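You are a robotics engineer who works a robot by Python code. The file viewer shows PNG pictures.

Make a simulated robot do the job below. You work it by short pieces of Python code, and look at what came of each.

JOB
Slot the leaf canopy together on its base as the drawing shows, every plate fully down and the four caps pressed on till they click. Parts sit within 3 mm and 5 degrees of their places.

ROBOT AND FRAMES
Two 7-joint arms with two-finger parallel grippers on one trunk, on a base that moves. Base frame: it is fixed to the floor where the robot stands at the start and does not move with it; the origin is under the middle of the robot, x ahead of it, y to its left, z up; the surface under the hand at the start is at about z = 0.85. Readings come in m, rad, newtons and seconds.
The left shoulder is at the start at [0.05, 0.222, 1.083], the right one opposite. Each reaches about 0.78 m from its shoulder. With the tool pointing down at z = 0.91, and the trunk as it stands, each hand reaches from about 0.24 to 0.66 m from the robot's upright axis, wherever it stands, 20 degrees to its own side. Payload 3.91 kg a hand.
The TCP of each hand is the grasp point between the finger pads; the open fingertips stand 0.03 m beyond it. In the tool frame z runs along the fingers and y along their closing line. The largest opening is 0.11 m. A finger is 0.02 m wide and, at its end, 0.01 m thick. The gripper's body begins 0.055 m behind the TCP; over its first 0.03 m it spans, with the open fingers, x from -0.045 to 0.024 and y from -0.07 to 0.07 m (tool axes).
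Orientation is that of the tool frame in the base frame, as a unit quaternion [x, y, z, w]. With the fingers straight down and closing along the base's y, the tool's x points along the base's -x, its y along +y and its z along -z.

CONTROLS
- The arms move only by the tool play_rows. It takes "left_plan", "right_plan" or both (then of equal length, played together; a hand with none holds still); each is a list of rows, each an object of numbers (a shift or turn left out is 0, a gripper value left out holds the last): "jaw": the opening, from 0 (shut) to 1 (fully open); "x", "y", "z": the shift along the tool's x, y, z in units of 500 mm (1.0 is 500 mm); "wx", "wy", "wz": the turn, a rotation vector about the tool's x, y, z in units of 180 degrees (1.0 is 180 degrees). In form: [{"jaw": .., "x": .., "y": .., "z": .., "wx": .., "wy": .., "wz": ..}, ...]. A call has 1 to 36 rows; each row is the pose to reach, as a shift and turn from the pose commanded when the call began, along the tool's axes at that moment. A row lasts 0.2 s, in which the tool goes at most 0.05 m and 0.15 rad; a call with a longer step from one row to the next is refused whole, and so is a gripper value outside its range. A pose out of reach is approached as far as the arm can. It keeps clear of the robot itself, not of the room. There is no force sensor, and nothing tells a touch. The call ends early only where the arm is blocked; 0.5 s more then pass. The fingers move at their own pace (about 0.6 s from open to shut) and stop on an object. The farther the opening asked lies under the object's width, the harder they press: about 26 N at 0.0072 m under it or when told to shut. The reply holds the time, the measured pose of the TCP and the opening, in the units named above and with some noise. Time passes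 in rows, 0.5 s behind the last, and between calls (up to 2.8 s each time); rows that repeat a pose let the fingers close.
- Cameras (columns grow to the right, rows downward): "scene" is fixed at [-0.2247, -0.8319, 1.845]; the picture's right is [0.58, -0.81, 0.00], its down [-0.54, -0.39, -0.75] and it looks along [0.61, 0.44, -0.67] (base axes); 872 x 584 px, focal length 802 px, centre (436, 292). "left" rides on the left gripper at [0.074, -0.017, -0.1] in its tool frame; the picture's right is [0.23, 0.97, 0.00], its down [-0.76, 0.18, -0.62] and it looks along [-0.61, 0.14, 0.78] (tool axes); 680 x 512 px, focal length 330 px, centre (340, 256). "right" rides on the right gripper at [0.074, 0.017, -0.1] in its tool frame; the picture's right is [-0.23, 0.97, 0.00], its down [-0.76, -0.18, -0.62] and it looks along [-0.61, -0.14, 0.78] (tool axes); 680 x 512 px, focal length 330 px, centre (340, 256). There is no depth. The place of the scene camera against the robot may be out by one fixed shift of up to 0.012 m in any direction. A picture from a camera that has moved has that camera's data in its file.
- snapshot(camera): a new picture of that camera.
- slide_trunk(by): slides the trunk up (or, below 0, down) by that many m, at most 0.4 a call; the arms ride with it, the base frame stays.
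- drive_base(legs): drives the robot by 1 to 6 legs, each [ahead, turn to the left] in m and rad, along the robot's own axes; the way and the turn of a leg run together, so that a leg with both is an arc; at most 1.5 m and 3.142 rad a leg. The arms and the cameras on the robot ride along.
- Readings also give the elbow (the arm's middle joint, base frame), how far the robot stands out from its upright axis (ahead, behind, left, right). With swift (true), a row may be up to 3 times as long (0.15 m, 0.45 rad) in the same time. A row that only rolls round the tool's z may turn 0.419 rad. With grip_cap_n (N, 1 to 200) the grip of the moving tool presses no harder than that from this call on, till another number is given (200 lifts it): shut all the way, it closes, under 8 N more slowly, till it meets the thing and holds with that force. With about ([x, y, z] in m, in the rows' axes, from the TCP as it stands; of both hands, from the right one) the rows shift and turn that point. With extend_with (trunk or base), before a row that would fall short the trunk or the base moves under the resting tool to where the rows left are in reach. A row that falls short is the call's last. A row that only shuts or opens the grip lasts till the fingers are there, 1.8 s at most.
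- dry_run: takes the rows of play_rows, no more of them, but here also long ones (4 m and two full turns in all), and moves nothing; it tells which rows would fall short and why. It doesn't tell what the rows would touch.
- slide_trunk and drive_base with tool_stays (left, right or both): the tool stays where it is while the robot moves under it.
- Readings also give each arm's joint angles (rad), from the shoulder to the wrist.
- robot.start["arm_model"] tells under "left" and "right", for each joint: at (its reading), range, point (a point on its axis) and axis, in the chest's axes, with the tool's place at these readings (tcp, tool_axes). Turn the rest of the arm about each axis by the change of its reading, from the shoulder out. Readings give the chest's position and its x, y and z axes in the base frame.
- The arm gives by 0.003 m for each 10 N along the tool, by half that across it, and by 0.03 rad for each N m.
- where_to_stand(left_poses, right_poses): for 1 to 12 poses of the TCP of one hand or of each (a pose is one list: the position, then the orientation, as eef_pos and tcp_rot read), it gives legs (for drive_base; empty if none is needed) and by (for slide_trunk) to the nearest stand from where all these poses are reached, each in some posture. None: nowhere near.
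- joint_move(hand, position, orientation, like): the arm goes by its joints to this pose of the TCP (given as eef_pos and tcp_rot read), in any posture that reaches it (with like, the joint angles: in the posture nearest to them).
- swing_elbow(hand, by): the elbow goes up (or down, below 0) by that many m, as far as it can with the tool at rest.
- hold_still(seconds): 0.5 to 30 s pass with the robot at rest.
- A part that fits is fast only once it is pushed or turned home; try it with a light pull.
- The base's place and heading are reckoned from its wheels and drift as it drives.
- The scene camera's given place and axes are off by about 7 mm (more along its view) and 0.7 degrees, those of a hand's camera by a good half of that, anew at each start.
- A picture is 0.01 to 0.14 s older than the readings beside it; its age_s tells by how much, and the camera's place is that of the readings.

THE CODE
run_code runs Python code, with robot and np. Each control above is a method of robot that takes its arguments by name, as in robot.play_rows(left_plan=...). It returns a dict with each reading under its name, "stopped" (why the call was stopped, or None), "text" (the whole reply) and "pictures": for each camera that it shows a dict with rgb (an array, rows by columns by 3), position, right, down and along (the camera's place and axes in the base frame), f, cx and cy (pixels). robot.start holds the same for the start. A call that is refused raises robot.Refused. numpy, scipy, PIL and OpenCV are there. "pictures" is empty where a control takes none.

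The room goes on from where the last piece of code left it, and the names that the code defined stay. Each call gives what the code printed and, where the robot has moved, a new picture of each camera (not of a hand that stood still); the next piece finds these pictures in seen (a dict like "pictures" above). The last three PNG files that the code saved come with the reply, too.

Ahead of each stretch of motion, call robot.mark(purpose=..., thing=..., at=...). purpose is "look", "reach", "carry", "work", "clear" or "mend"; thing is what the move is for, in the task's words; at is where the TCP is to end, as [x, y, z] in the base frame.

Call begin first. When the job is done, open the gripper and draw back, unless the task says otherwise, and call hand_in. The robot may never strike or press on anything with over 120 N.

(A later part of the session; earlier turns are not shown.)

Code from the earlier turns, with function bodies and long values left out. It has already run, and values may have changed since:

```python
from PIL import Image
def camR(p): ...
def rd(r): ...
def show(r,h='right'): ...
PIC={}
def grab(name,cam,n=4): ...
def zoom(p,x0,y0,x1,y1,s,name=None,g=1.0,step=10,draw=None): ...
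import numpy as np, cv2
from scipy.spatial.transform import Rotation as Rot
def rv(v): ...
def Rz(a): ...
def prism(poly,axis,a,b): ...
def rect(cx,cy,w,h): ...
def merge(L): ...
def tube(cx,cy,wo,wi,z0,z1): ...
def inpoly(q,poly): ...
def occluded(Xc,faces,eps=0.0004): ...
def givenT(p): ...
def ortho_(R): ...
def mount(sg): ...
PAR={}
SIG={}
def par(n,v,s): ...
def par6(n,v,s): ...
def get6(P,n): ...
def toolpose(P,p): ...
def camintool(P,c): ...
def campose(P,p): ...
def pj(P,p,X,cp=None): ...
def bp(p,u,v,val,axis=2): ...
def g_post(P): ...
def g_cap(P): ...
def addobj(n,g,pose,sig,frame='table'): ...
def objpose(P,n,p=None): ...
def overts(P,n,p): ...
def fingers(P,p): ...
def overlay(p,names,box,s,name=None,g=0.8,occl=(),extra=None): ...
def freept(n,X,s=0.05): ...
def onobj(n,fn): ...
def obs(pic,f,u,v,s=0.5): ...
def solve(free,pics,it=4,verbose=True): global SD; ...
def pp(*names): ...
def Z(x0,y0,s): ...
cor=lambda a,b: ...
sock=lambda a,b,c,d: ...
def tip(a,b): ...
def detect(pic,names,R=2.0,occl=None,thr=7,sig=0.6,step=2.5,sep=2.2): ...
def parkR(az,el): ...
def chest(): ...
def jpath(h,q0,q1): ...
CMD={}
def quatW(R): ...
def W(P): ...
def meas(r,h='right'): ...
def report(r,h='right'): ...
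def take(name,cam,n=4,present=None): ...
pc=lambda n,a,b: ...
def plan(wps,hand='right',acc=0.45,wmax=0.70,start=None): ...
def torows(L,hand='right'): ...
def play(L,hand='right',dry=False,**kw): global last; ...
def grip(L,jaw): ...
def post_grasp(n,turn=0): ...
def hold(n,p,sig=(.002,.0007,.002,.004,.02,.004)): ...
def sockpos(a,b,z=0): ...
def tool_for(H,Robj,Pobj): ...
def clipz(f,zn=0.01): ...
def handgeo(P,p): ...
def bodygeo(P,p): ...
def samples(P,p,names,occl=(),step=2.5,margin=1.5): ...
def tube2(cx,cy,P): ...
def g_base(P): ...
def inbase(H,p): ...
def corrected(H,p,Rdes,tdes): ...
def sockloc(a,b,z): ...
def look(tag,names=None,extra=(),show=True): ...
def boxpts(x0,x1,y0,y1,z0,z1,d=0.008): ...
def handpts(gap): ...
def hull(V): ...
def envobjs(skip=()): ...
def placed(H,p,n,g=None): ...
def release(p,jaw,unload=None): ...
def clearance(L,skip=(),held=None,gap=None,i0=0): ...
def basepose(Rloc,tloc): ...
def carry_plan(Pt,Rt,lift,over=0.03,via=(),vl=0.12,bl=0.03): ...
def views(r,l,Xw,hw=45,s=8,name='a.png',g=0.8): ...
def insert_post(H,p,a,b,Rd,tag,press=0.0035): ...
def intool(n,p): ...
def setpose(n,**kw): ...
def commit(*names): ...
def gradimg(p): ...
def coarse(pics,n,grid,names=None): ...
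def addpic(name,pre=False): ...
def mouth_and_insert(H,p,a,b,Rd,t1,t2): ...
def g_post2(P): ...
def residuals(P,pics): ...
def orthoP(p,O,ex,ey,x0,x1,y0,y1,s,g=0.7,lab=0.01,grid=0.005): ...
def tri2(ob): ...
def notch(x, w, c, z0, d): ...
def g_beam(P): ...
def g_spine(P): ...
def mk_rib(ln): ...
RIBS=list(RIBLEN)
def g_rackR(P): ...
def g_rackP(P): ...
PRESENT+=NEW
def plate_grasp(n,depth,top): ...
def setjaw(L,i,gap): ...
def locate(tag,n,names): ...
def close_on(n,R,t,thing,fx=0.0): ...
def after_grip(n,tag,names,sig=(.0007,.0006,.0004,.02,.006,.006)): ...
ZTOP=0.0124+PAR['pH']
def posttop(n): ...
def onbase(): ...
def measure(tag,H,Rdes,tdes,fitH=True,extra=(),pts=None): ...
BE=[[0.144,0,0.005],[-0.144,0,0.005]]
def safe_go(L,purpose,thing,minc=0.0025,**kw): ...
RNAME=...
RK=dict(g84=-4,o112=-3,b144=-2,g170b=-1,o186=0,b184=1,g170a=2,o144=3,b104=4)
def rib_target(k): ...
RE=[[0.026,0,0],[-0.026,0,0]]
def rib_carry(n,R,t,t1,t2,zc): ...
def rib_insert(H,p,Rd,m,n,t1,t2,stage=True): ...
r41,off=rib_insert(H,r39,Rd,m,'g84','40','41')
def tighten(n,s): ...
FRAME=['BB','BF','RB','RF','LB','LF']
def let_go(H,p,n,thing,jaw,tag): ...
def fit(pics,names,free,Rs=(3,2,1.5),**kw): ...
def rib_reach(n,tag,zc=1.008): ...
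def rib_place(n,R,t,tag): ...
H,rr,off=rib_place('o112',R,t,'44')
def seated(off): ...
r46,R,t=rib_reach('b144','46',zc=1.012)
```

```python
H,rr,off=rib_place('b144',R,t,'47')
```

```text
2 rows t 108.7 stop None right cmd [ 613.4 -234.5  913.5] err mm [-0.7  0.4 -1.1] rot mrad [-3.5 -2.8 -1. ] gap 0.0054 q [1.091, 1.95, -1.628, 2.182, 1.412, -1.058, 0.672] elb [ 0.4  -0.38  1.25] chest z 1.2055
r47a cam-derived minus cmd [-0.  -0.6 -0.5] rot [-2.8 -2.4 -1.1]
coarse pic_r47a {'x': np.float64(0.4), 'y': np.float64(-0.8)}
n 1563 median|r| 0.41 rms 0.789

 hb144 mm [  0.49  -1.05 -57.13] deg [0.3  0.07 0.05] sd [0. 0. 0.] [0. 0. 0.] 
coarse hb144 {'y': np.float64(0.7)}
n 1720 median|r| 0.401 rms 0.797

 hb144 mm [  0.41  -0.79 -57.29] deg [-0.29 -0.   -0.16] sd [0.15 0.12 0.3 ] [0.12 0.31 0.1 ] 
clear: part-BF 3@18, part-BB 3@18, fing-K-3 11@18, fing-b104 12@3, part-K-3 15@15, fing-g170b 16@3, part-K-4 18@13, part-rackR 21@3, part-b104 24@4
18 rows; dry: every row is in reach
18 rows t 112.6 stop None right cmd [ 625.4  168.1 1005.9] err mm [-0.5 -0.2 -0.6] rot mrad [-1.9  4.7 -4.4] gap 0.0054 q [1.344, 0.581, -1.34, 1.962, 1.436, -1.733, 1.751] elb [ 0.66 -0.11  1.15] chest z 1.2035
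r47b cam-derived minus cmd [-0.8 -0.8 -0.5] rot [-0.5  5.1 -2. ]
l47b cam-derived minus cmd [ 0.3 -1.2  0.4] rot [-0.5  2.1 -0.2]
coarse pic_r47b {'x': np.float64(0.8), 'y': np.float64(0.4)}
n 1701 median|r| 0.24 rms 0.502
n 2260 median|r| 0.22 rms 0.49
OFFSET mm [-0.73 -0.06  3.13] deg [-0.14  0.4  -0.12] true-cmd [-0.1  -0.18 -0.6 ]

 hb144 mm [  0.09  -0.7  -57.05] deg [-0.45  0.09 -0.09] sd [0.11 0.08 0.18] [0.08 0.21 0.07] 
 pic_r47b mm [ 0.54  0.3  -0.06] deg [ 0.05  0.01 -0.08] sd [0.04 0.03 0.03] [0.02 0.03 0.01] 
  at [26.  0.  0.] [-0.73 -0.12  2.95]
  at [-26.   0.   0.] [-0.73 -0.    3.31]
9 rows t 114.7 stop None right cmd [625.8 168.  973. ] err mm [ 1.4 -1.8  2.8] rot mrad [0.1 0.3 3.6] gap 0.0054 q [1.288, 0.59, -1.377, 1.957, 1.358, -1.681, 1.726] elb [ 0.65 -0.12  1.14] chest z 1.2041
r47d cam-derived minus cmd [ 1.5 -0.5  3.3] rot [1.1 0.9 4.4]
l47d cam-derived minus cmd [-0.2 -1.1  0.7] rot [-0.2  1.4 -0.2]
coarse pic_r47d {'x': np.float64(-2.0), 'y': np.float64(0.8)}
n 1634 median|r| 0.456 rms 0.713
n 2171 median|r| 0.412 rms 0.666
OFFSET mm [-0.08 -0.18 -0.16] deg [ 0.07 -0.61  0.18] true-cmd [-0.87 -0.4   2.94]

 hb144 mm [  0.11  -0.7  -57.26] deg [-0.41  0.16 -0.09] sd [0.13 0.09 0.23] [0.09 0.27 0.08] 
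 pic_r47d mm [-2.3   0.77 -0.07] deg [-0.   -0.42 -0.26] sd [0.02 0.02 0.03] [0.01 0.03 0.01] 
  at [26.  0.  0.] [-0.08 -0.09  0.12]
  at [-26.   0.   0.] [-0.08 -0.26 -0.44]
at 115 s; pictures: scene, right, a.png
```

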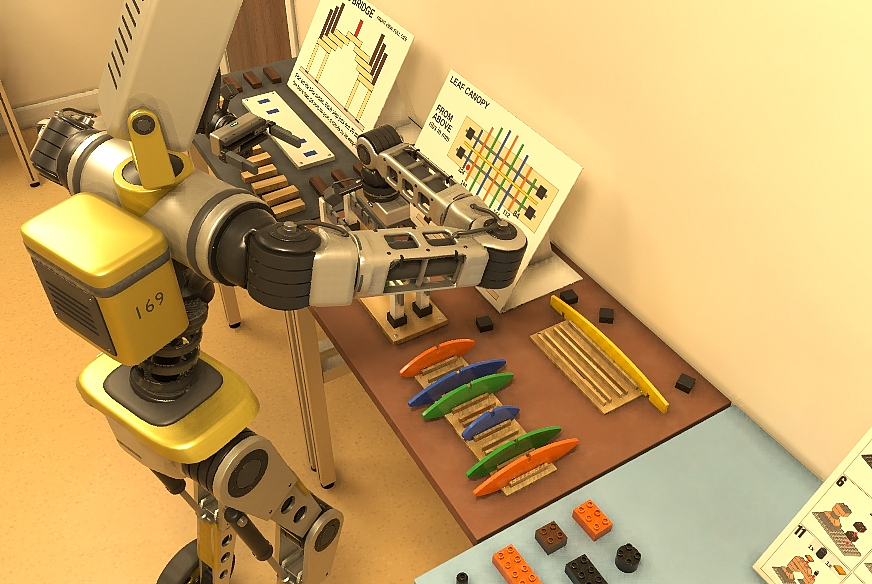

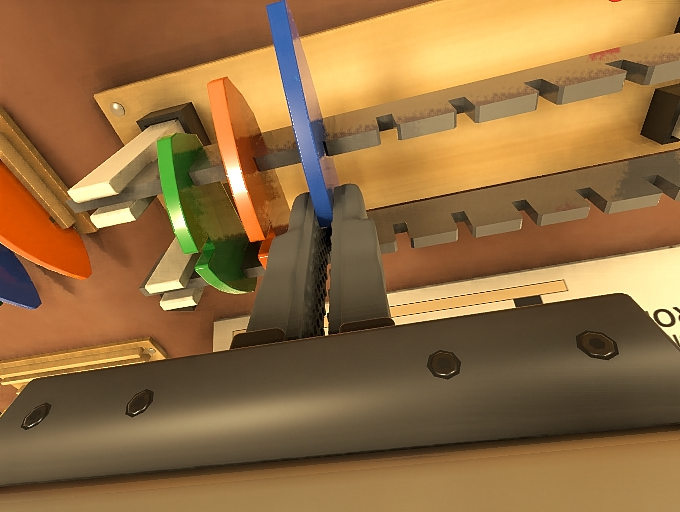

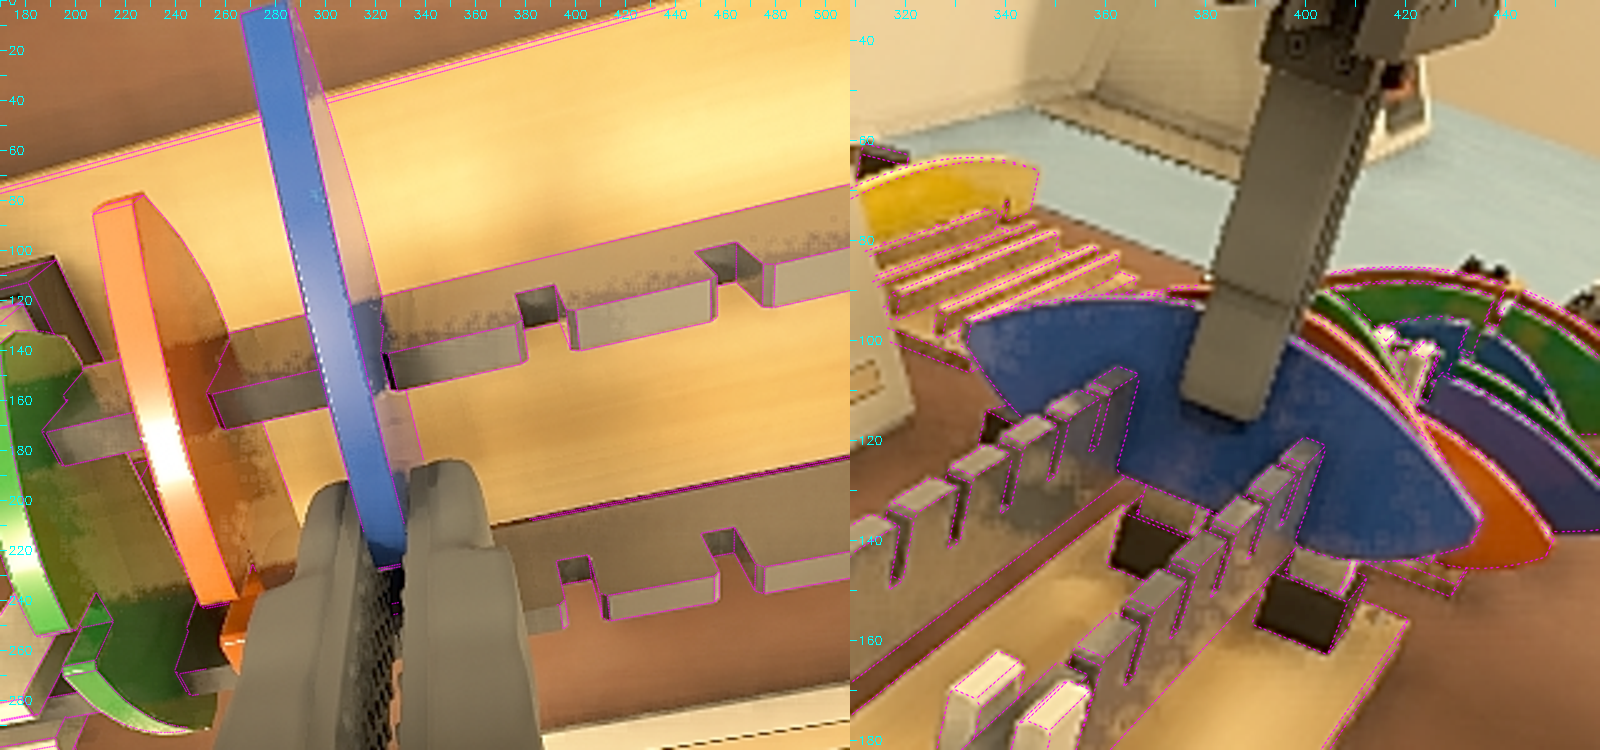

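```python
def movable(): return [n for n in onbase() if n!='base']
def settle(tag,H=None,left=True):
    pics=['r'+tag,'l'+tag]; g=np.arange(-0.0024,0.00241,0.0004); st=onbase(); pf=['pic_r'+tag,'pic_l'+tag]
    coarse(['r'+tag],'pic_r'+tag,dict(x=g,y=g),names=st)
    for R in(3.0,2.2): 
        for n in pics: detect(n,st,R=R,step=3.5)
        solve(pf+movable(),pics,it=1,verbose=False)
    fit(pics,st+([H] if H else []),pf+movable()+([H] if H else []),Rs=(1.8,),step=2.5)
    commit(*movable())
def measure(tag,H,Rdes,tdes,fitH=True,extra=(),pts=None):
    r,l=look(tag); settle(tag,H if fitH else None)
    if callable(tdes): Rdes,tdes=tdes()
    R,t=inbase(H,r); print('OFFSET mm',((t-tdes)*1e3).round(2),'deg',np.degrees(Rot.from_matrix(R@Rdes.T).as_rotvec()).round(2),'true-cmd',((toolpose(PAR,r)[1]-r['cmd'][1])*1e3).round(2)); pp(H,'pic_r'+tag,'BB','BF')
    if pts is not None: print('  ends',[((R@x+t-(Rdes@x+tdes))*1e3).round(2) for x in pts])
    return r,l
def let_go(H,p,n,thing,jaw,tag):
    placed(H,p,n); tighten(n,(.0006,.0004,.0004,.012,.005,.006)); L0,st=release(p,jaw)
    robot.mark(purpose='clear',thing=thing,at=W(st[1])); play(L0)
    r,l=look(tag); settle(tag); pp(*[x for x in movable() if x[0] in 'KBST']); return r,l
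for n in('K-4','K-3'): tighten(n,(.0006,.0004,.0004,.012,.005,.006))
def tgt(k,dz=0):
    Rd,m=rib_target(k); return Rd,m+[0,0,dz]
def pair(r,l,X):
    c=pj(PAR,l,X).astype(int)
    a=overlay(r,PRESENT,(170,0,510,300),2.5); b=overlay(l,PRESENT,(c[0]-75,c[1]-80,c[0]+75,c[1]+70),5)
    Image.fromarray(np.hstack([a,b])).save('a.png')
def rib_place(n,R,t,tag,zc=0.132):
    k=RK[n]; DEP=PAR['BD']+PAR['rD']
    close_on(n,R,t+[0,0.0004,0],RNAME[n])
    H,r=after_grip(n,tag+'a',RIBS+['rackR','base'])
    Rd,m=tgt(k); Pt,Rt=tool_for(H,*basepose(Rd,m+[0,0,0.0035]))
    P0=CMD['right'][1]; zt_=PAR['zt']+zc-PAR[H+'.z']
    L=plan([dict(P=P0+[0,0,0.014],v=0.05),dict(P=[P0[0],P0[1],zt_-(0.02 if P0[1]<-0.15 else 0)],v=0.16,b=0.05 if P0[1]<-0.06 else 0.035),dict(P=[Pt[0],0.03,zt_+0.004],b=0.03) if P0[1]<-0.15 else dict(P=[Pt[0],0.06,zt_+0.002],b=0.02),dict(P=[Pt[0],Pt[1],zt_],R=Rt,b=0.016),dict(P=Pt,v=0.05)])
    safe_go(L,'carry',RNAME[n],held=H,i0=3,minc=0.002)
    p,l=measure(tag+'b',H,None,lambda:tgt(k),pts=RE); commit(H)
    Rd,m=tgt(k); off=inbase(H,p)[1]-m; X=basepose(Rd,m)[1]
    if np.abs(off[:2]).max()>0.003 or off[2]<0.0005: print('STOP at hover'); pair(p,l,X); return H,p,None
    Pa,Ra=corrected(H,p,Rd,m+[0,0,0.0005])
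    if np.abs(off[:2]).max()>0.0008 or off[2]>0.005:
        robot.mark(purpose='carry',thing=RNAME[n],at=W(Pa-[0,0,DEP]))
        play(plan([dict(P=Pa,R=Ra,v=0.012),dict(P=Pa-[0,0,0.008],v=0.02)]))
        p,l=measure(tag+'c',H,None,lambda:tgt(k,-DEP),fitH=False,pts=RE)
        Rd,seat=tgt(k,-DEP); off=inbase(H,p)[1]-seat
        if off[2]>0.0215 or np.abs(off[:2]).max()>0.002: print('CHECK'); pair(p,l,X); return H,p,None
        Pa,Ra=corrected(H,p,Rd,seat+[off[0]*0.15,off[1]*0.15,off[2]-0.002]); Pb=Pa-[0,0,off[2]-0.002+0.0035]
    else: Pb=Pa-[0,0,DEP+0.0005+0.0035]
    robot.mark(purpose='work',thing=RNAME[n],at=W(Pb+[0,0,0.0035])); play(plan([dict(P=Pa,R=Ra,v=0.012),dict(P=Pb,v=0.022)]))
    p,l=measure(tag+'d',H,None,lambda:tgt(k,-DEP),pts=RE); pair(p,l,X)
    return H,p,inbase(H,p)[1]-tgt(k,-DEP)[1]
assert seated(off)
settle('47d',H); print((inbase(H,rr)[1]-tgt(-2,-PAR['BD']-PAR['rD'])[1])*1e3); pp('BB','BF','pic_r47d')
let_go(H,rr,'K-2',RNAME['b144'],0.015,'48')
r49,R,t=rib_reach('g170b','49',zc=1.012)
```

```text
coarse pic_r47d {'x': np.float64(0.0), 'y': np.float64(0.0)}
n 2259 median|r| 0.152 rms 0.45
[-0.2478 -0.2285 -0.1942]

 BB mm [27.16  0.57 64.52] deg [ 0.48 -0.01 90.1 ] sd [0.12 0.09 0.09] [0.22 0.04 0.03] 
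 BF mm [-24.93   0.21  64.39] deg [ 0.42 -0.02 90.11] sd [0.06 0.09 0.09] [0.07 0.04 0.02] 
 pic_r47d mm [-0.61  0.84  0.1 ] deg [ 0.04 -0.04 -0.07] sd [0.1  0.11 0.07] [0.03 0.05 0.02] 
2 rows t 115.4 stop None right cmd [625.8 168.  975.7] err mm [ 1.5 -1.9  0. ] rot mrad [-2.3  1.8  3.6] gap 0.0158 q [1.29, 0.59, -1.377, 1.958, 1.36, -1.682, 1.728] elb [ 0.65 -0.12  1.14] chest z 1.2038
r48 cam-derived minus cmd [ 1.7 -0.5  0.6] rot [0.4 1.8 3.5]
l48 cam-derived minus cmd [ 0.2 -1.1  0.4] rot [-0.8  2.  -0.4]
coarse pic_r48 {'x': np.float64(1.2), 'y': np.float64(0.8)}
n 2317 median|r| 0.151 rms 0.42

 BB mm [26.23  0.65 64.43] deg [-0.45 -0.01 89.99] sd [0.09 0.1  0.11] [0.1  0.04 0.04] 
 BF mm [-25.99   0.29  64.5 ] deg [-0.3   0.   89.96] sd [0.06 0.09 0.09] [0.08 0.04 0.02] 
 K-4 mm [  -0.24 -111.84   68.76] deg [-0.24 -0.21  0.62] sd [0.16 0.15 0.22] [0.15 0.21 0.15] 
 K-3 mm [ -0.1  -84.31  68.15] deg [-0.3   0.17  0.22] sd [0.19 0.15 0.35] [0.12 0.27 0.12] 
 K-2 mm [  0.33 -55.8   68.49] deg [-0.1  -0.28  0.51] sd [0.21 0.1  0.23] [0.08 0.23 0.06] 
clear: fing-o186 4@18, fing-g170b 4@18, fing-K-2 4@1, fing-K-3 5@2, fing-BB 13@1, fing-BF 13@1, fing-K-4 18@5, fing-rackR 18@18
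18 rows; dry: every row is in reach
18 rows t 119.4 stop None right cmd [ 613.6 -267.9  913.3] err mm [1.2 0.6 0.6] rot mrad [-0.4  2.   1.4] gap 0.0158 q [1.096, 2.0, -1.637, 2.105, 1.482, -1.042, 0.524] elb [ 0.39 -0.37  1.25] chest z 1.2036
r49 cam-derived minus cmd [ 1.   1.2 -0.1] rot [-2.2  2.1 -1.3]
coarse pic_r49 {'x': np.float64(0.4), 'y': np.float64(-0.8)}
n 1444 median|r| 0.482 rms 0.853
n 1441 median|r| 0.41 rms 0.824
in hand [ -0.93  -0.74 -58.29] [ 0.11 -0.07  0.  ] true-cmd [1.57 0.17 0.31]

 g170b mm [ 614.32 -268.68    4.95] deg [-0.07 -0.14  0.5 ] sd [0.2  0.1  0.18] [0.12 0.16 0.07] 
 pic_r49 mm [ 0.47 -0.78  0.11] deg [-0.06 -0.19  0.08] sd [0.06 0.03 0.04] [0.02 0.03 0.02]
at 119 s; pictures: scene, right, b.png
```

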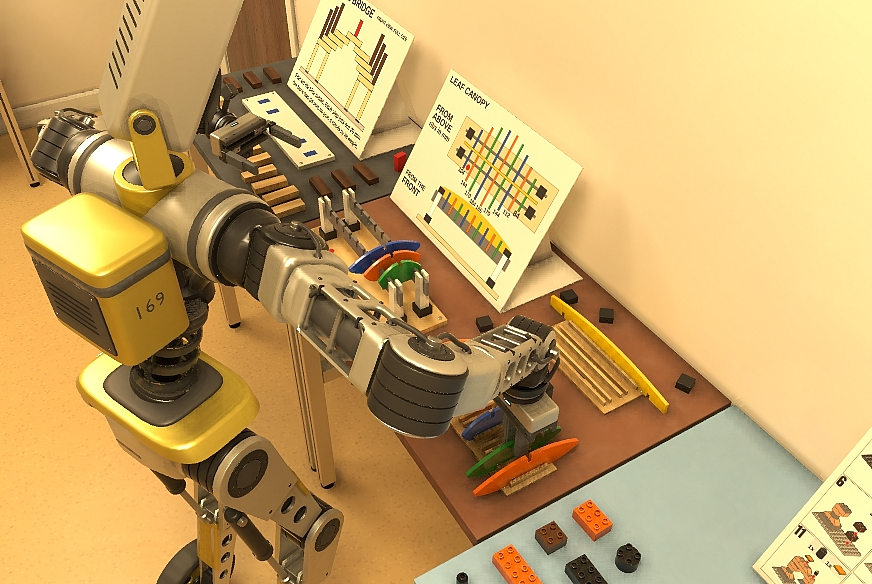

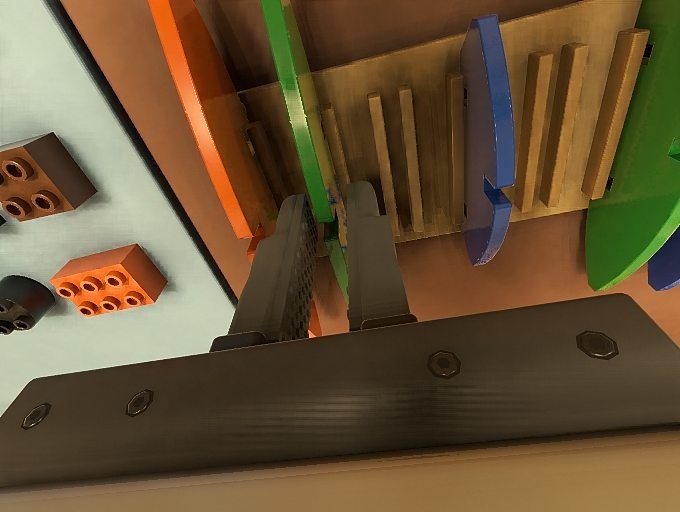

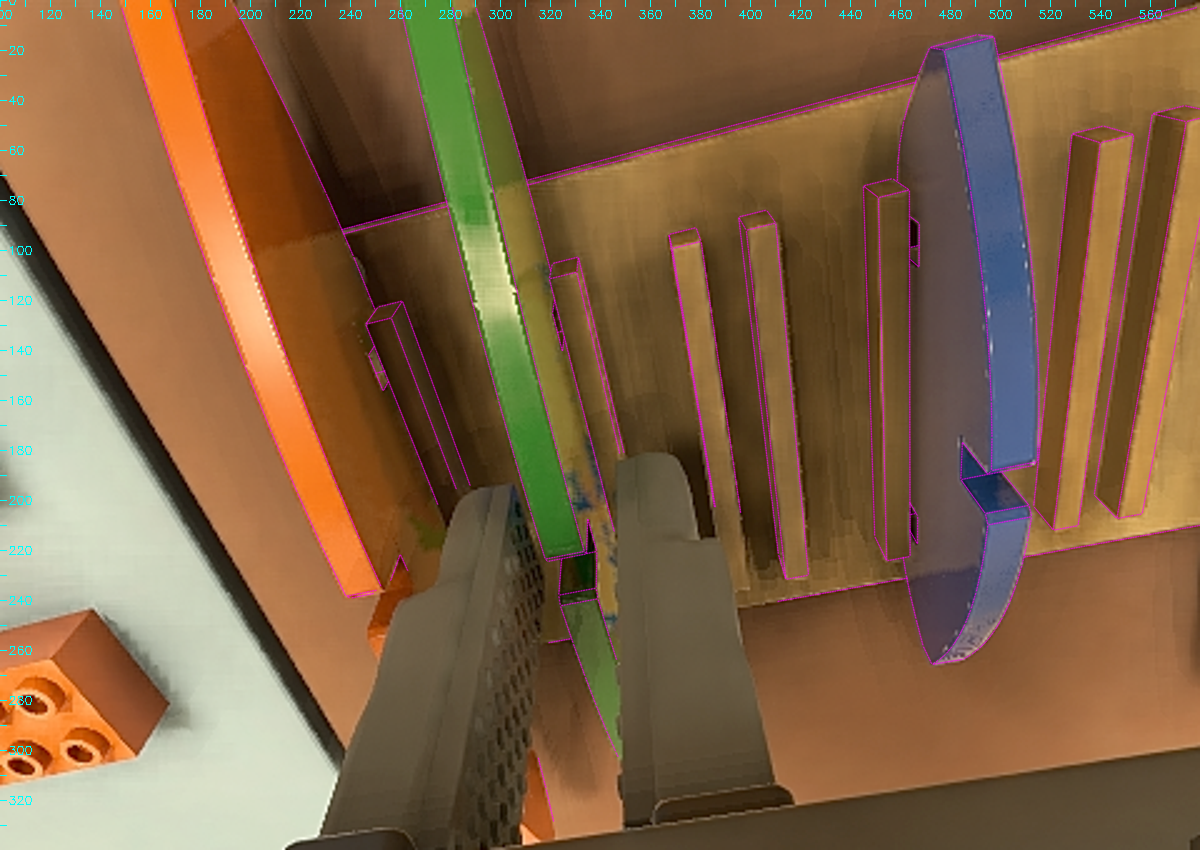

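```python
H,rr,off=rib_place('g170b',R,t,'50')
```

```text
1 rows t 119.9 stop None right cmd [ 613.6 -267.9  913.3] err mm [1.2 0.6 0.6] rot mrad [-0.4  2.   1.4] gap 0.0055 q [1.094, 2.0, -1.637, 2.105, 1.482, -1.042, 0.524] elb [ 0.39 -0.37  1.25] chest z 1.2036
r50a cam-derived minus cmd [ 0.9  1.2 -0.2] rot [-2.3  2.1 -1.3]
coarse pic_r50a {'x': np.float64(0.4), 'y': np.float64(-0.8)}
n 1312 median|r| 0.503 rms 0.876

 hg170b mm [ -0.98  -0.7  -58.21] deg [ 0.14 -0.07  0.01] sd [0. 0. 0.] [0. 0. 0.] 
coarse hg170b {'y': np.float64(0.1)}
n 1467 median|r| 0.512 rms 0.877

 hg170b mm [ -0.25  -0.34 -58.9 ] deg [ 0.13 -0.41  0.37] sd [0.39 0.14 0.35] [0.14 0.32 0.11] 
clear: part-BF 3@20, part-BB 3@20, fing-K-2 13@20, fing-o186 14@3, part-K-2 15@17, part-rackR 18@3, part-K-3 19@15, part-K-4 19@14
20 rows; dry: every row is in reach
20 rows t 124.3 stop None right cmd [ 626.2  196.3 1007.7] err mm [-0.7  0.2 -0.1] rot mrad [-0.1 -5.6  5.9] gap 0.0055 q [1.398, 0.49, -1.391, 1.873, 1.456, -1.709, 1.761] elb [ 0.66 -0.09  1.16] chest z 1.2037
r50b cam-derived minus cmd [-0.9  0.4 -0.2] rot [ 2.1 -6.1  4.3]
l50b cam-derived minus cmd [ 0.3 -1.1  0.3] rot [-0.8  2.3 -0.3]
coarse pic_r50b {'x': np.float64(0.4), 'y': np.float64(0.0)}
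n 2517 median|r| 0.162 rms 0.429
OFFSET mm [-0.99 -0.14  4.53] deg [-0.38 -0.08 -0.14] true-cmd [-0.74  0.15  0.67]

 hg170b mm [ -1.    -0.7  -58.44] deg [-0.35 -0.2   0.  ] sd [0.25 0.07 0.18] [0.08 0.16 0.06] 
 pic_r50b mm [ 0.06 -0.14  0.85] deg [-0.02  0.06  0.01] sd [0.13 0.13 0.07] [0.03 0.05 0.02] 
 BB mm [26.14  0.72 64.55] deg [-0.63 -0.02 89.97] sd [0.09 0.1  0.14] [0.11 0.05 0.04] 
 BF mm [-26.17   0.3   64.58] deg [-0.39  0.   89.95] sd [0.07 0.1  0.11] [0.08 0.04 0.02] 
  ends [array([-0.99, -0.21,  4.57]), array([-0.99, -0.08,  4.49])]
4 rows t 125.3 stop None right cmd [627.3 196.1 995.7] err mm [ 0.6 -0.1  0.6] rot mrad [-0.9  4.4  1.4] gap 0.0055 q [1.375, 0.496, -1.401, 1.861, 1.435, -1.686, 1.745] elb [ 0.66 -0.09  1.16] chest z 1.2037
r50c cam-derived minus cmd [0.5 0.9 0.3] rot [-1.3  2.2  1.2]
l50c cam-derived minus cmd [ 0.3 -1.1  0.4] rot [-0.5  2.  -0.2]
coarse pic_r50c {'x': np.float64(-0.4), 'y': np.float64(0.4)}
n 2349 median|r| 0.153 rms 0.433
OFFSET mm [ 0.5   0.29 18.81] deg [-0.12  0.4  -0.14] true-cmd [0.3  0.61 0.77]

 hg170b mm [ -1.    -0.7  -58.44] deg [-0.35 -0.2   0.  ] sd [0. 0. 0.] [0. 0. 0.] 
 pic_r50c mm [-0.25  0.24  0.31] deg [ 0.06 -0.02  0.05] sd [0.12 0.12 0.07] [0.03 0.05 0.02] 
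 BB mm [26.16  0.77 64.54] deg [-0.6  -0.02 89.97] sd [0.09 0.1  0.13] [0.11 0.05 0.04] 
 BF mm [-26.01   0.36  64.59] deg [-0.19  0.   89.94] sd [0.07 0.09 0.1 ] [0.08 0.04 0.02] 
  ends [array([ 0.49,  0.22, 18.63]), array([ 0.5 ,  0.35, 18.99])]
6 rows t 126.9 stop None right cmd [626.5 195.7 973.4] err mm [-0.1 -1.1  2.4] rot mrad [ 3.9 -1.6 -1. ] gap 0.0055 q [1.339, 0.503, -1.426, 1.869, 1.384, -1.651, 1.744] elb [ 0.66 -0.09  1.15] chest z 1.2038
r50d cam-derived minus cmd [-0.5 -1.1  3.3] rot [ 2.6  0.6 -0.8]
l50d cam-derived minus cmd [-0.1 -1.1  0.6] rot [-0.2  1.5 -0.2]
coarse pic_r50d {'x': np.float64(1.2), 'y': np.float64(0.8)}
n 2636 median|r| 0.151 rms 0.478
OFFSET mm [ 0.32 -0.29 -0.37] deg [ 0.11 -0.15  0.  ] true-cmd [ 0.45 -0.33  3.55]

 hg170b mm [ -1.01  -0.67 -58.23] deg [-0.35 -0.24 -0.03] sd [0.26 0.08 0.23] [0.08 0.23 0.07] 
 pic_r50d mm [0.76 0.77 0.72] deg [-0.06 -0.04  0.02] sd [0.1  0.11 0.06] [0.03 0.05 0.02] 
 BB mm [26.3   0.15 64.32] deg [-0.56 -0.05 90.02] sd [0.07 0.09 0.1 ] [0.1  0.04 0.03] 
 BF mm [-26.12   0.01  64.52] deg [-0.31  0.05 89.94] sd [0.06 0.09 0.08] [0.07 0.04 0.02] 
  ends [array([ 0.32, -0.28, -0.31]), array([ 0.32, -0.29, -0.44])]
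at 127 s; pictures: scene, right, a.png
```

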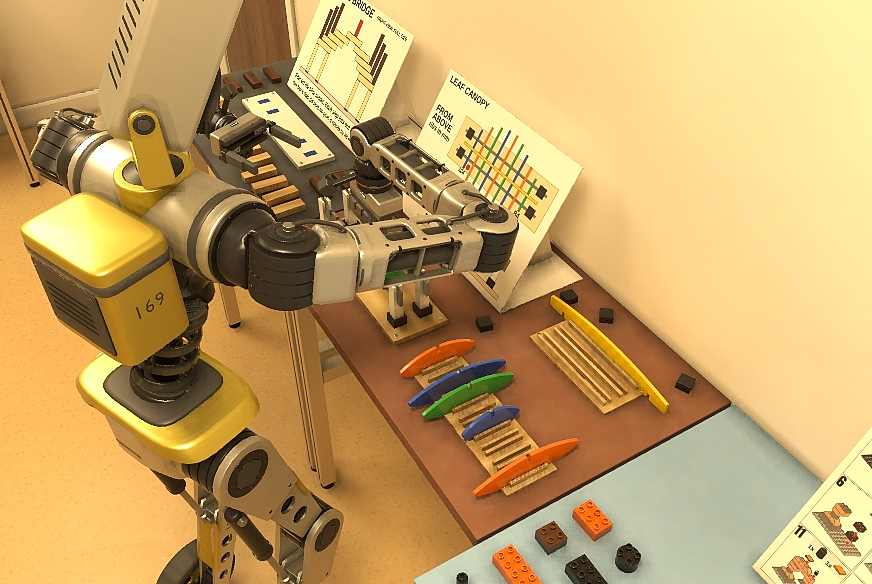

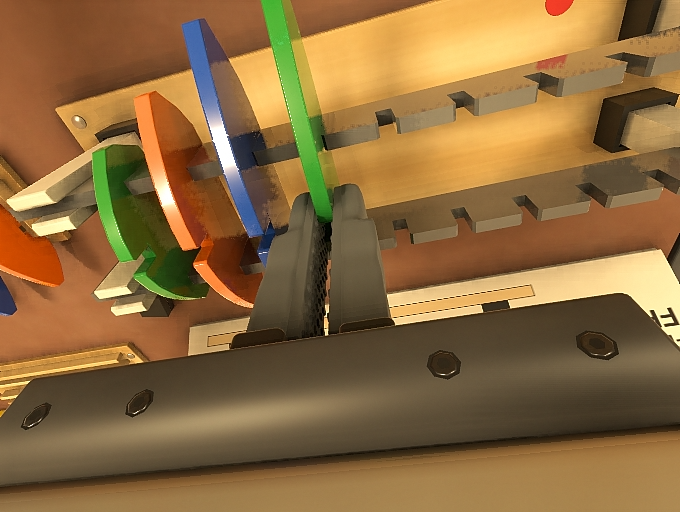

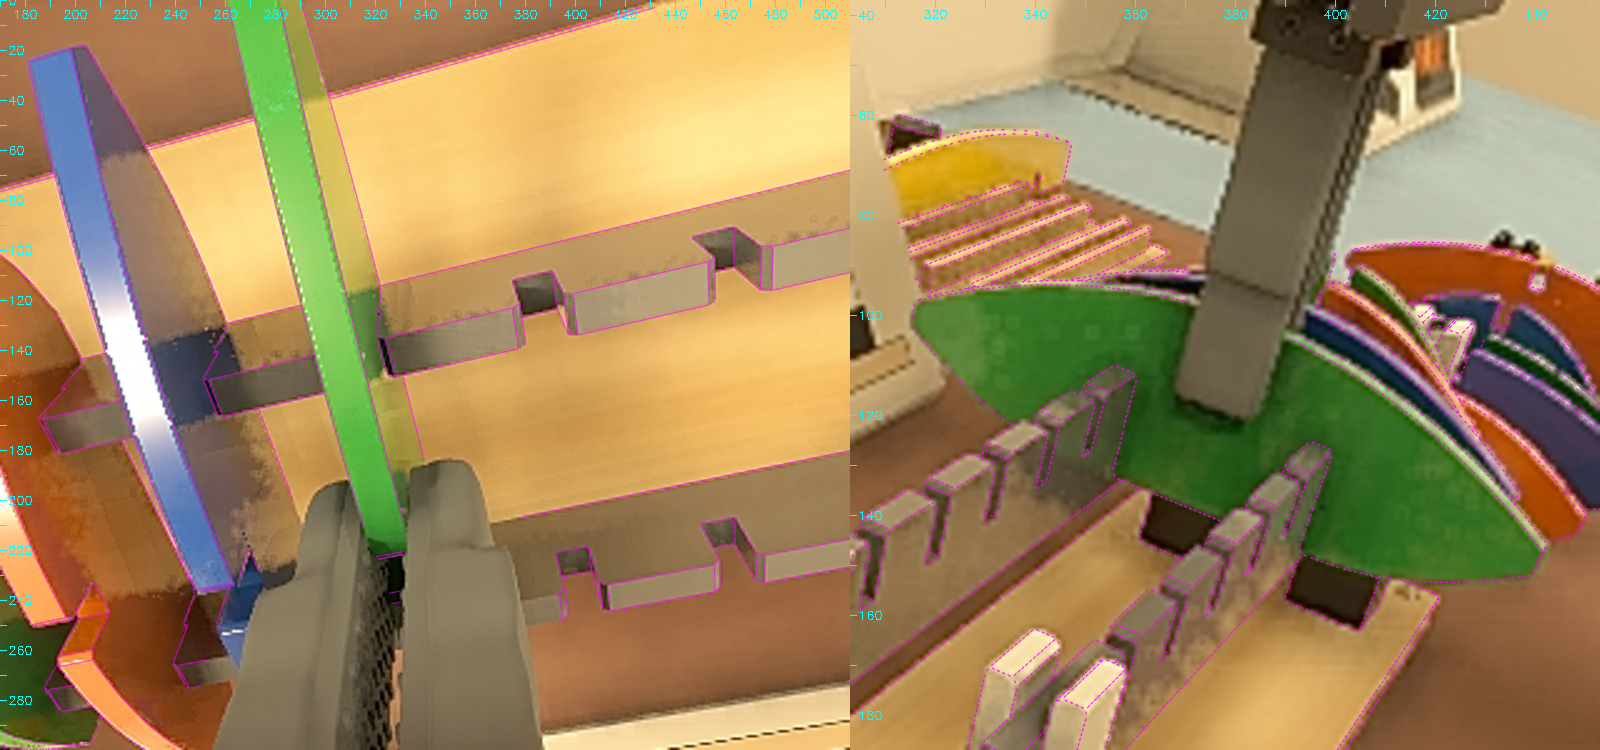

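```python
assert seated(off)
let_go(H,rr,'K-1',RNAME['g170b'],0.015,'51')
r52,R,t=rib_reach('o186','52',zc=1.012)
```

```text
2 rows t 127.6 stop None right cmd [626.5 195.7 976.5] err mm [-1.  -1.  -0.9] rot mrad [ 1.5 -0.  -1. ] gap 0.0156 q [1.339, 0.501, -1.426, 1.871, 1.384, -1.653, 1.747] elb [ 0.66 -0.09  1.14] chest z 1.2036
r51 cam-derived minus cmd [-0.8 -0.5  0.1] rot [-0.4 -0.7  1.5]
l51 cam-derived minus cmd [ 0.2 -1.2  0.4] rot [-0.8  2.  -0.4]
coarse pic_r51 {'x': np.float64(0.8), 'y': np.float64(0.8)}
n 2652 median|r| 0.157 rms 0.443

 BB mm [26.27  0.15 64.32] deg [-0.61 -0.07 90.03] sd [0.07 0.09 0.1 ] [0.1  0.04 0.03] 
 BF mm [-26.2   -0.05  64.58] deg [-0.38  0.07 89.94] sd [0.06 0.09 0.08] [0.07 0.04 0.02] 
 K-4 mm [  -0.45 -112.26   69.01] deg [-0.27 -0.04  0.39] sd [0.16 0.24 0.2 ] [0.27 0.17 0.17] 
 K-3 mm [ -0.17 -84.89  68.69] deg [-0.67 -0.29  0.14] sd [0.15 0.14 0.21] [0.13 0.21 0.13] 
 K-2 mm [ -0.13 -56.72  68.02] deg [-0.11 -0.74  0.44] sd [0.11 0.12 0.28] [0.1  0.22 0.09] 
 K-1 mm [  0.17 -28.34  68.44] deg [-0.16 -0.12  0.09] sd [0.22 0.1  0.21] [0.08 0.2  0.05] 
clear: fing-o186 4@19, fing-K-1 4@1, fing-K-2 5@2, fing-BB 12@1, fing-BF 14@1, fing-K-4 17@6, fing-rackR 18@19, fing-K-3 19@5
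19 rows; dry: every row is in reach
19 rows t 131.8 stop None right cmd [ 613.8 -299.9  913.3] err mm [ 1.3 -0.3  0.7] rot mrad [ 0.8 -3.9 -0.8] gap 0.0156 q [1.152, 2.047, -1.688, 2.032, 1.524, -1.045, 0.387] elb [ 0.38 -0.37  1.25] chest z 1.2009
r52 cam-derived minus cmd [1.6 1.4 0. ] rot [ 0.2 -1.3  0.2]
coarse pic_r52 {'x': np.float64(-1.2), 'y': np.float64(-0.8)}
n 1246 median|r| 0.6 rms 1.001
n 1239 median|r| 0.555 rms 0.883
in hand [  0.37  -0.9  -58.37] [ 0.16  0.24 -0.06] true-cmd [0.1  0.24 0.39]

 o186 mm [ 614.54 -300.87    4.91] deg [-0.16 -0.07  0.39] sd [0.2  0.08 0.18] [0.1  0.16 0.06] 
 pic_r52 mm [-1.34 -0.34  0.03] deg [-0.32 -0.24 -0.07] sd [0.06 0.03 0.06] [0.03 0.04 0.02]
at 132 s; pictures: scene, right, b.png
```

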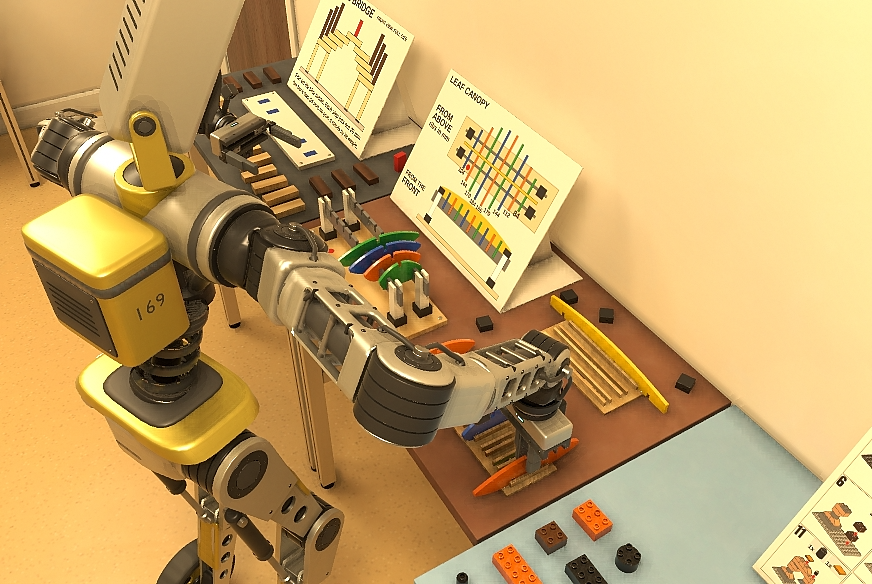

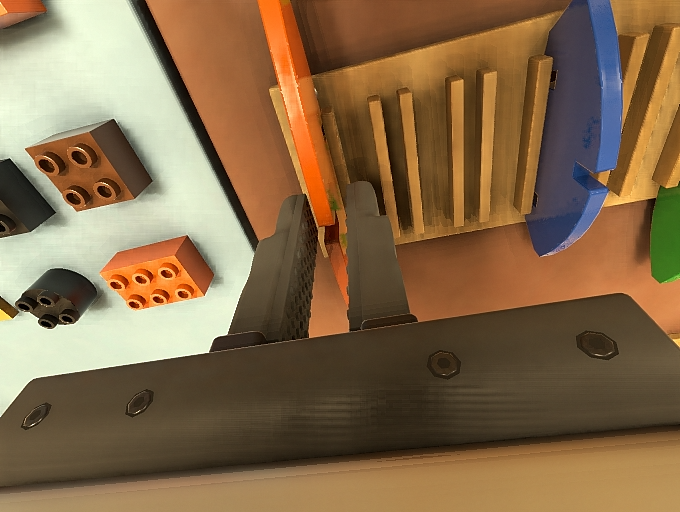

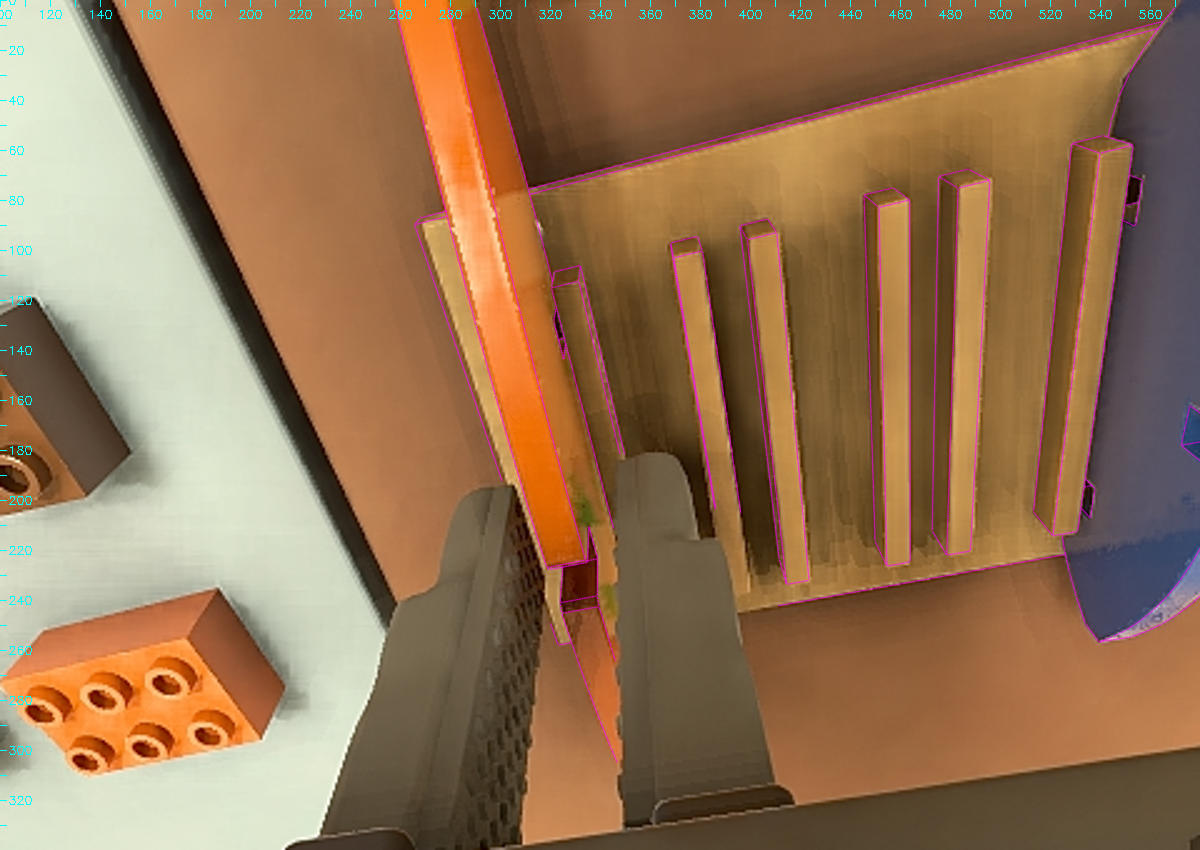

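```python
H,rr,off=rib_place('o186',R,t,'53')
```

```text
2 rows t 132.4 stop None right cmd [ 613.8 -300.4  913.3] err mm [ 0.2  0.1 -0.6] rot mrad [ 0.8 -3.9 -0.8] gap 0.0052 q [1.152, 2.049, -1.688, 2.032, 1.525, -1.044, 0.384] elb [ 0.38 -0.38  1.25] chest z 1.2009
r53a cam-derived minus cmd [ 0.5  0.9 -0.1] rot [ 1.3 -2.4 -0.5]
coarse pic_r53a {'x': np.float64(-0.4), 'y': np.float64(-0.8)}
n 1154 median|r| 0.613 rms 0.922

 ho186 mm [  0.9    0.01 -58.38] deg [ 0.17  0.21 -0.09] sd [0. 0. 0.] [0. 0. 0.] 
coarse ho186 {'y': np.float64(-0.7)}
n 1330 median|r| 0.549 rms 0.909

 ho186 mm [  0.9   -0.71 -58.69] deg [-0.11  0.12 -0.03] sd [0.33 0.1  0.33] [0.1  0.31 0.08] 
clear: part-BF 3@21, part-BB 4@21, fing-K-1 12@21, part-K-1 15@18, part-K-2 18@16, part-K-3 19@15, part-K-4 19@15, part-rackR 19@3
21 rows; dry: every row is in reach
21 rows t 136.9 stop None right cmd [ 624.2  224.  1007.5] err mm [ 0.3 -2.3 -1.2] rot mrad [-1.2 -1.9 -0.9] gap 0.0052 q [1.436, 0.405, -1.422, 1.785, 1.468, -1.689, 1.766] elb [ 0.66 -0.06  1.16] chest z 1.2011
r53b cam-derived minus cmd [ 1.7 -1.1  0.5] rot [-1.2  0.9  0. ]
l53b cam-derived minus cmd [ 0.3 -1.1  0.4] rot [-0.6  2.1 -0.2]
coarse pic_r53b {'x': np.float64(0.0), 'y': np.float64(0.8)}
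n 2792 median|r| 0.172 rms 0.486
OFFSET mm [ 0.14 -0.83  4.57] deg [-0.17 -0.08  0.04] true-cmd [ 0.63 -0.84  0.45]

 ho186 mm [  0.4   -0.63 -58.03] deg [-0.15 -0.02 -0.01] sd [0.23 0.07 0.17] [0.08 0.15 0.06] 
 pic_r53b mm [-0.33  0.86  0.79] deg [-0.07 -0.   -0.03] sd [0.12 0.12 0.07] [0.03 0.05 0.02] 
 BB mm [26.16  0.02 64.43] deg [-0.62 -0.05 89.99] sd [0.1  0.09 0.13] [0.12 0.05 0.04] 
 BF mm [-26.23  -0.1   64.55] deg [-0.37  0.05 89.94] sd [0.07 0.09 0.11] [0.08 0.04 0.02] 
  ends [array([ 0.14, -0.81,  4.61]), array([ 0.14, -0.85,  4.53])]
4 rows t 138.0 stop None right cmd [624.2 224.7 995.5] err mm [-0.6 -0.1 -0.2] rot mrad [-6.1 -3.8 -0.3] gap 0.0052 q [1.415, 0.398, -1.438, 1.782, 1.442, -1.672, 1.77] elb [ 0.66 -0.06  1.16] chest z 1.2011
r53c cam-derived minus cmd [-0.9 -0.6 -0.3] rot [-4.7 -3.5  0.8]
l53c cam-derived minus cmd [ 0.3 -1.1  0.4] rot [-0.6  2.  -0.3]
coarse pic_r53c {'x': np.float64(1.2), 'y': np.float64(0.8)}
n 2637 median|r| 0.167 rms 0.492
OFFSET mm [ 0.11  1.18 18.57] deg [-0.18 -0.18 -0.01] true-cmd [-0.51  0.49  0.43]

 ho186 mm [  0.4   -0.63 -58.03] deg [-0.15 -0.02 -0.01] sd [0. 0. 0.] [0. 0. 0.] 
 pic_r53c mm [0.24 0.87 0.63] deg [-0.05  0.07 -0.03] sd [0.11 0.11 0.06] [0.03 0.05 0.02] 
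 BB mm [25.5   0.04 64.55] deg [-1.43 -0.05 90.14] sd [0.11 0.09 0.15] [0.12 0.05 0.04] 
 BF mm [-26.83  -0.14  64.65] deg [-1.15  0.03 90.09] sd [0.07 0.08 0.1 ] [0.08 0.04 0.02] 
  ends [array([ 0.11,  1.18, 18.66]), array([ 0.11,  1.18, 18.49])]
6 rows t 139.6 stop None right cmd [624.3 223.5 973.4] err mm [1.1 0.2 2.3] rot mrad [-2.2 -1.3 -0.4] gap 0.0052 q [1.377, 0.407, -1.471, 1.772, 1.403, -1.623, 1.752] elb [ 0.66 -0.06  1.15] chest z 1.2054
r53d cam-derived minus cmd [0.4 1.1 2.5] rot [-2.5 -0.3  0.6]
l53d cam-derived minus cmd [ 0.6 -0.7 -0. ] rot [-0.7  0.1 -0. ]
coarse pic_r53d {'x': np.float64(-0.4), 'y': np.float64(-0.8)}
n 2848 median|r| 0.176 rms 0.514
OFFSET mm [ 0.56 -0.01 -0.77] deg [ 0.16 -0.18 -0.03] true-cmd [0.54 0.42 3.2 ]

 ho186 mm [  0.56  -0.65 -58.1 ] deg [-0.17 -0.28 -0.03] sd [0.3  0.09 0.21] [0.09 0.19 0.07] 
 pic_r53d mm [-0.22 -0.24  0.81] deg [ 0.01 -0.03 -0.03] sd [0.1  0.1  0.06] [0.03 0.05 0.02] 
 BB mm [25.8   0.32 64.53] deg [-0.7  -0.05 89.99] sd [0.12 0.09 0.14] [0.11 0.05 0.05] 
 BF mm [-26.61   0.15  64.6 ] deg [-0.65  0.01 89.99] sd [0.07 0.08 0.09] [0.08 0.04 0.02] 
  ends [array([ 0.56, -0.03, -0.69]), array([ 0.56, -0.  , -0.85])]
at 140 s; pictures: scene, right, a.png
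```

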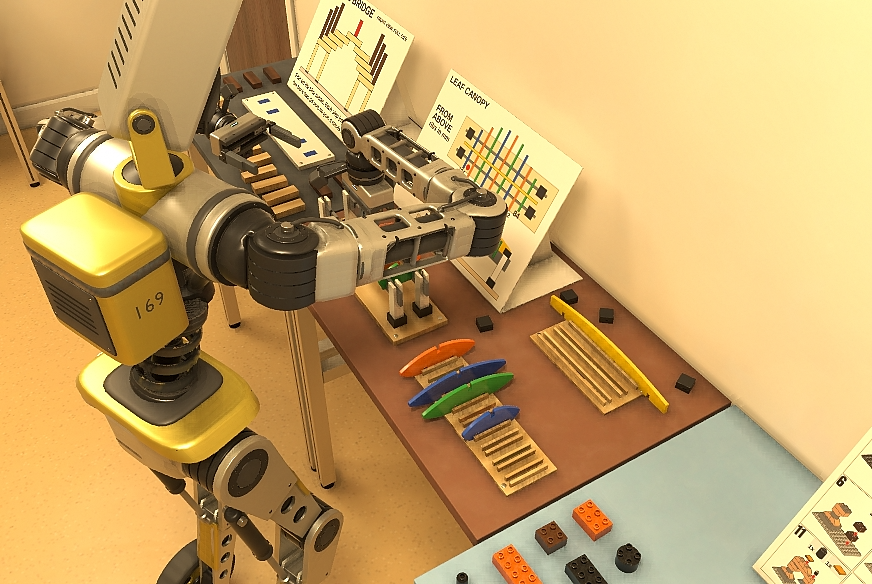

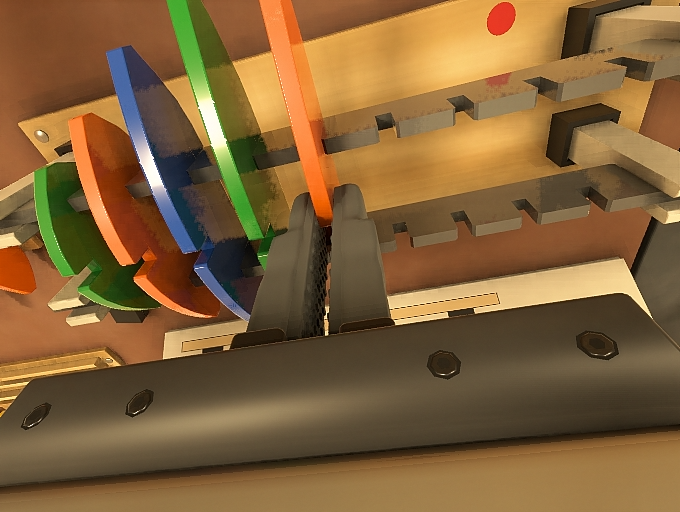

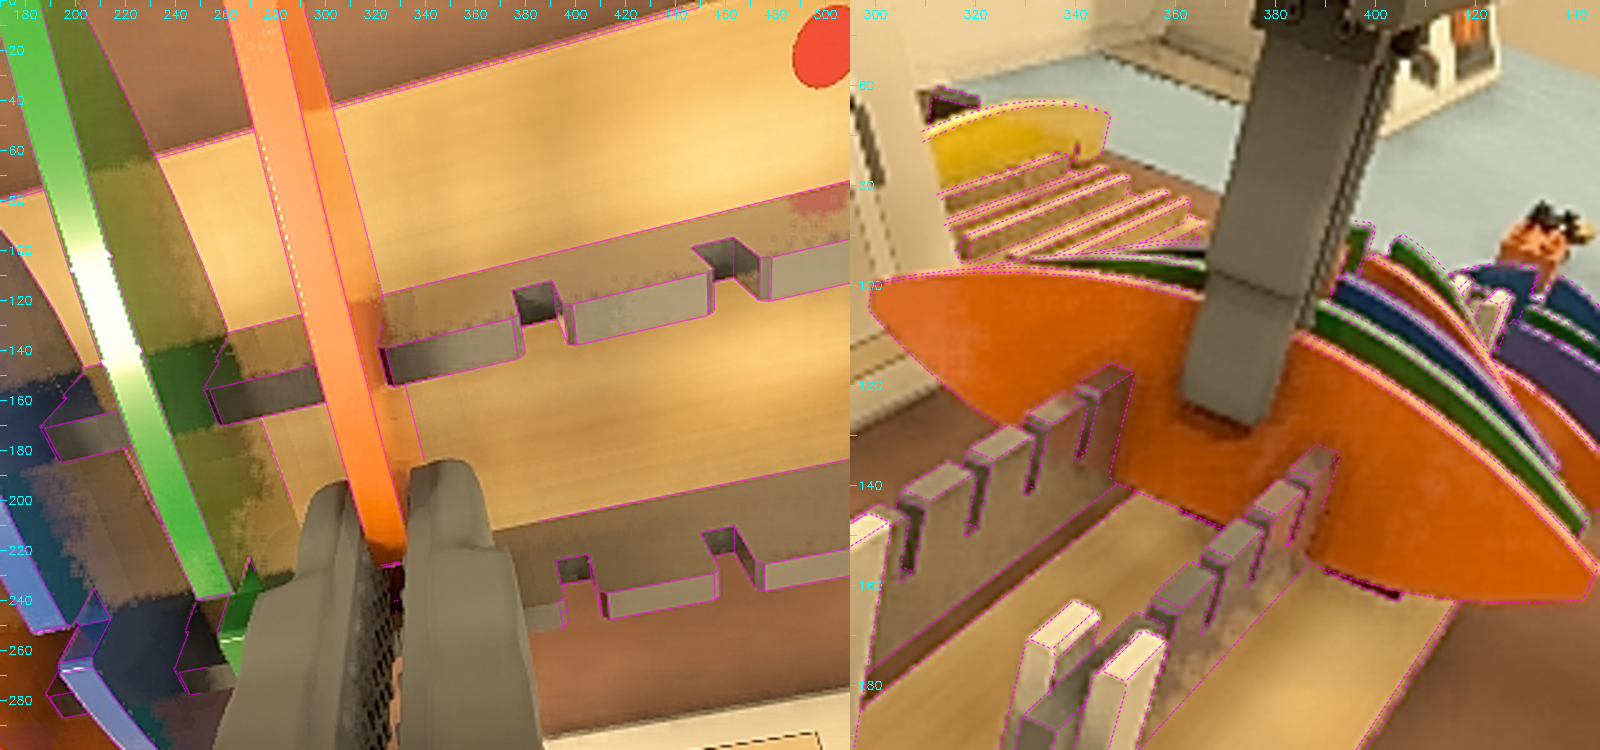

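```python
import inspect
print(off, seated(off), H, CMD['right'])
print(RNAME,RK,BE,RE,ZTOP)
print(PRESENT)
```

```text
[ 0.0006 -0.     -0.0008] True ho186 (array([[-1.    , -0.0083, -0.0026],
       [-0.0084,  0.9999,  0.0081],
       [ 0.0025,  0.0081, -1.    ]]), array([0.6243, 0.2235, 0.9734]))
{'o144': 'orange rib 144', 'g84': 'green rib 84', 'b184': 'blue rib 184', 'g170a': 'green rib 170', 'o112': 'orange rib 112', 'b104': 'blue rib 104', 'b144': 'blue rib 144', 'g170b': 'green rib 170', 'o186': 'orange rib 186'} {'g84': -4, 'o112': -3, 'b144': -2, 'g170b': -1, 'o186': 0, 'b184': 1, 'g170a': 2, 'o144': 3, 'b104': 4} [[0.144, 0, 0.005], [-0.144, 0, 0.005]] [[0.026, 0, 0], [-0.026, 0, 0]] 0.10166866904129862
['base', 'C1', 'C2', 'C3', 'C4', 'LB', 'LF', 'RB', 'RF', 'o144', 'b184', 'g170a', 'b104', 'Sp', 'rackR', 'rackP', 'BB', 'BF', 'K-4', 'K-3', 'K-2', 'K-1', 'ho186']
at 140 s; pictures: none, as the robot has not moved
```

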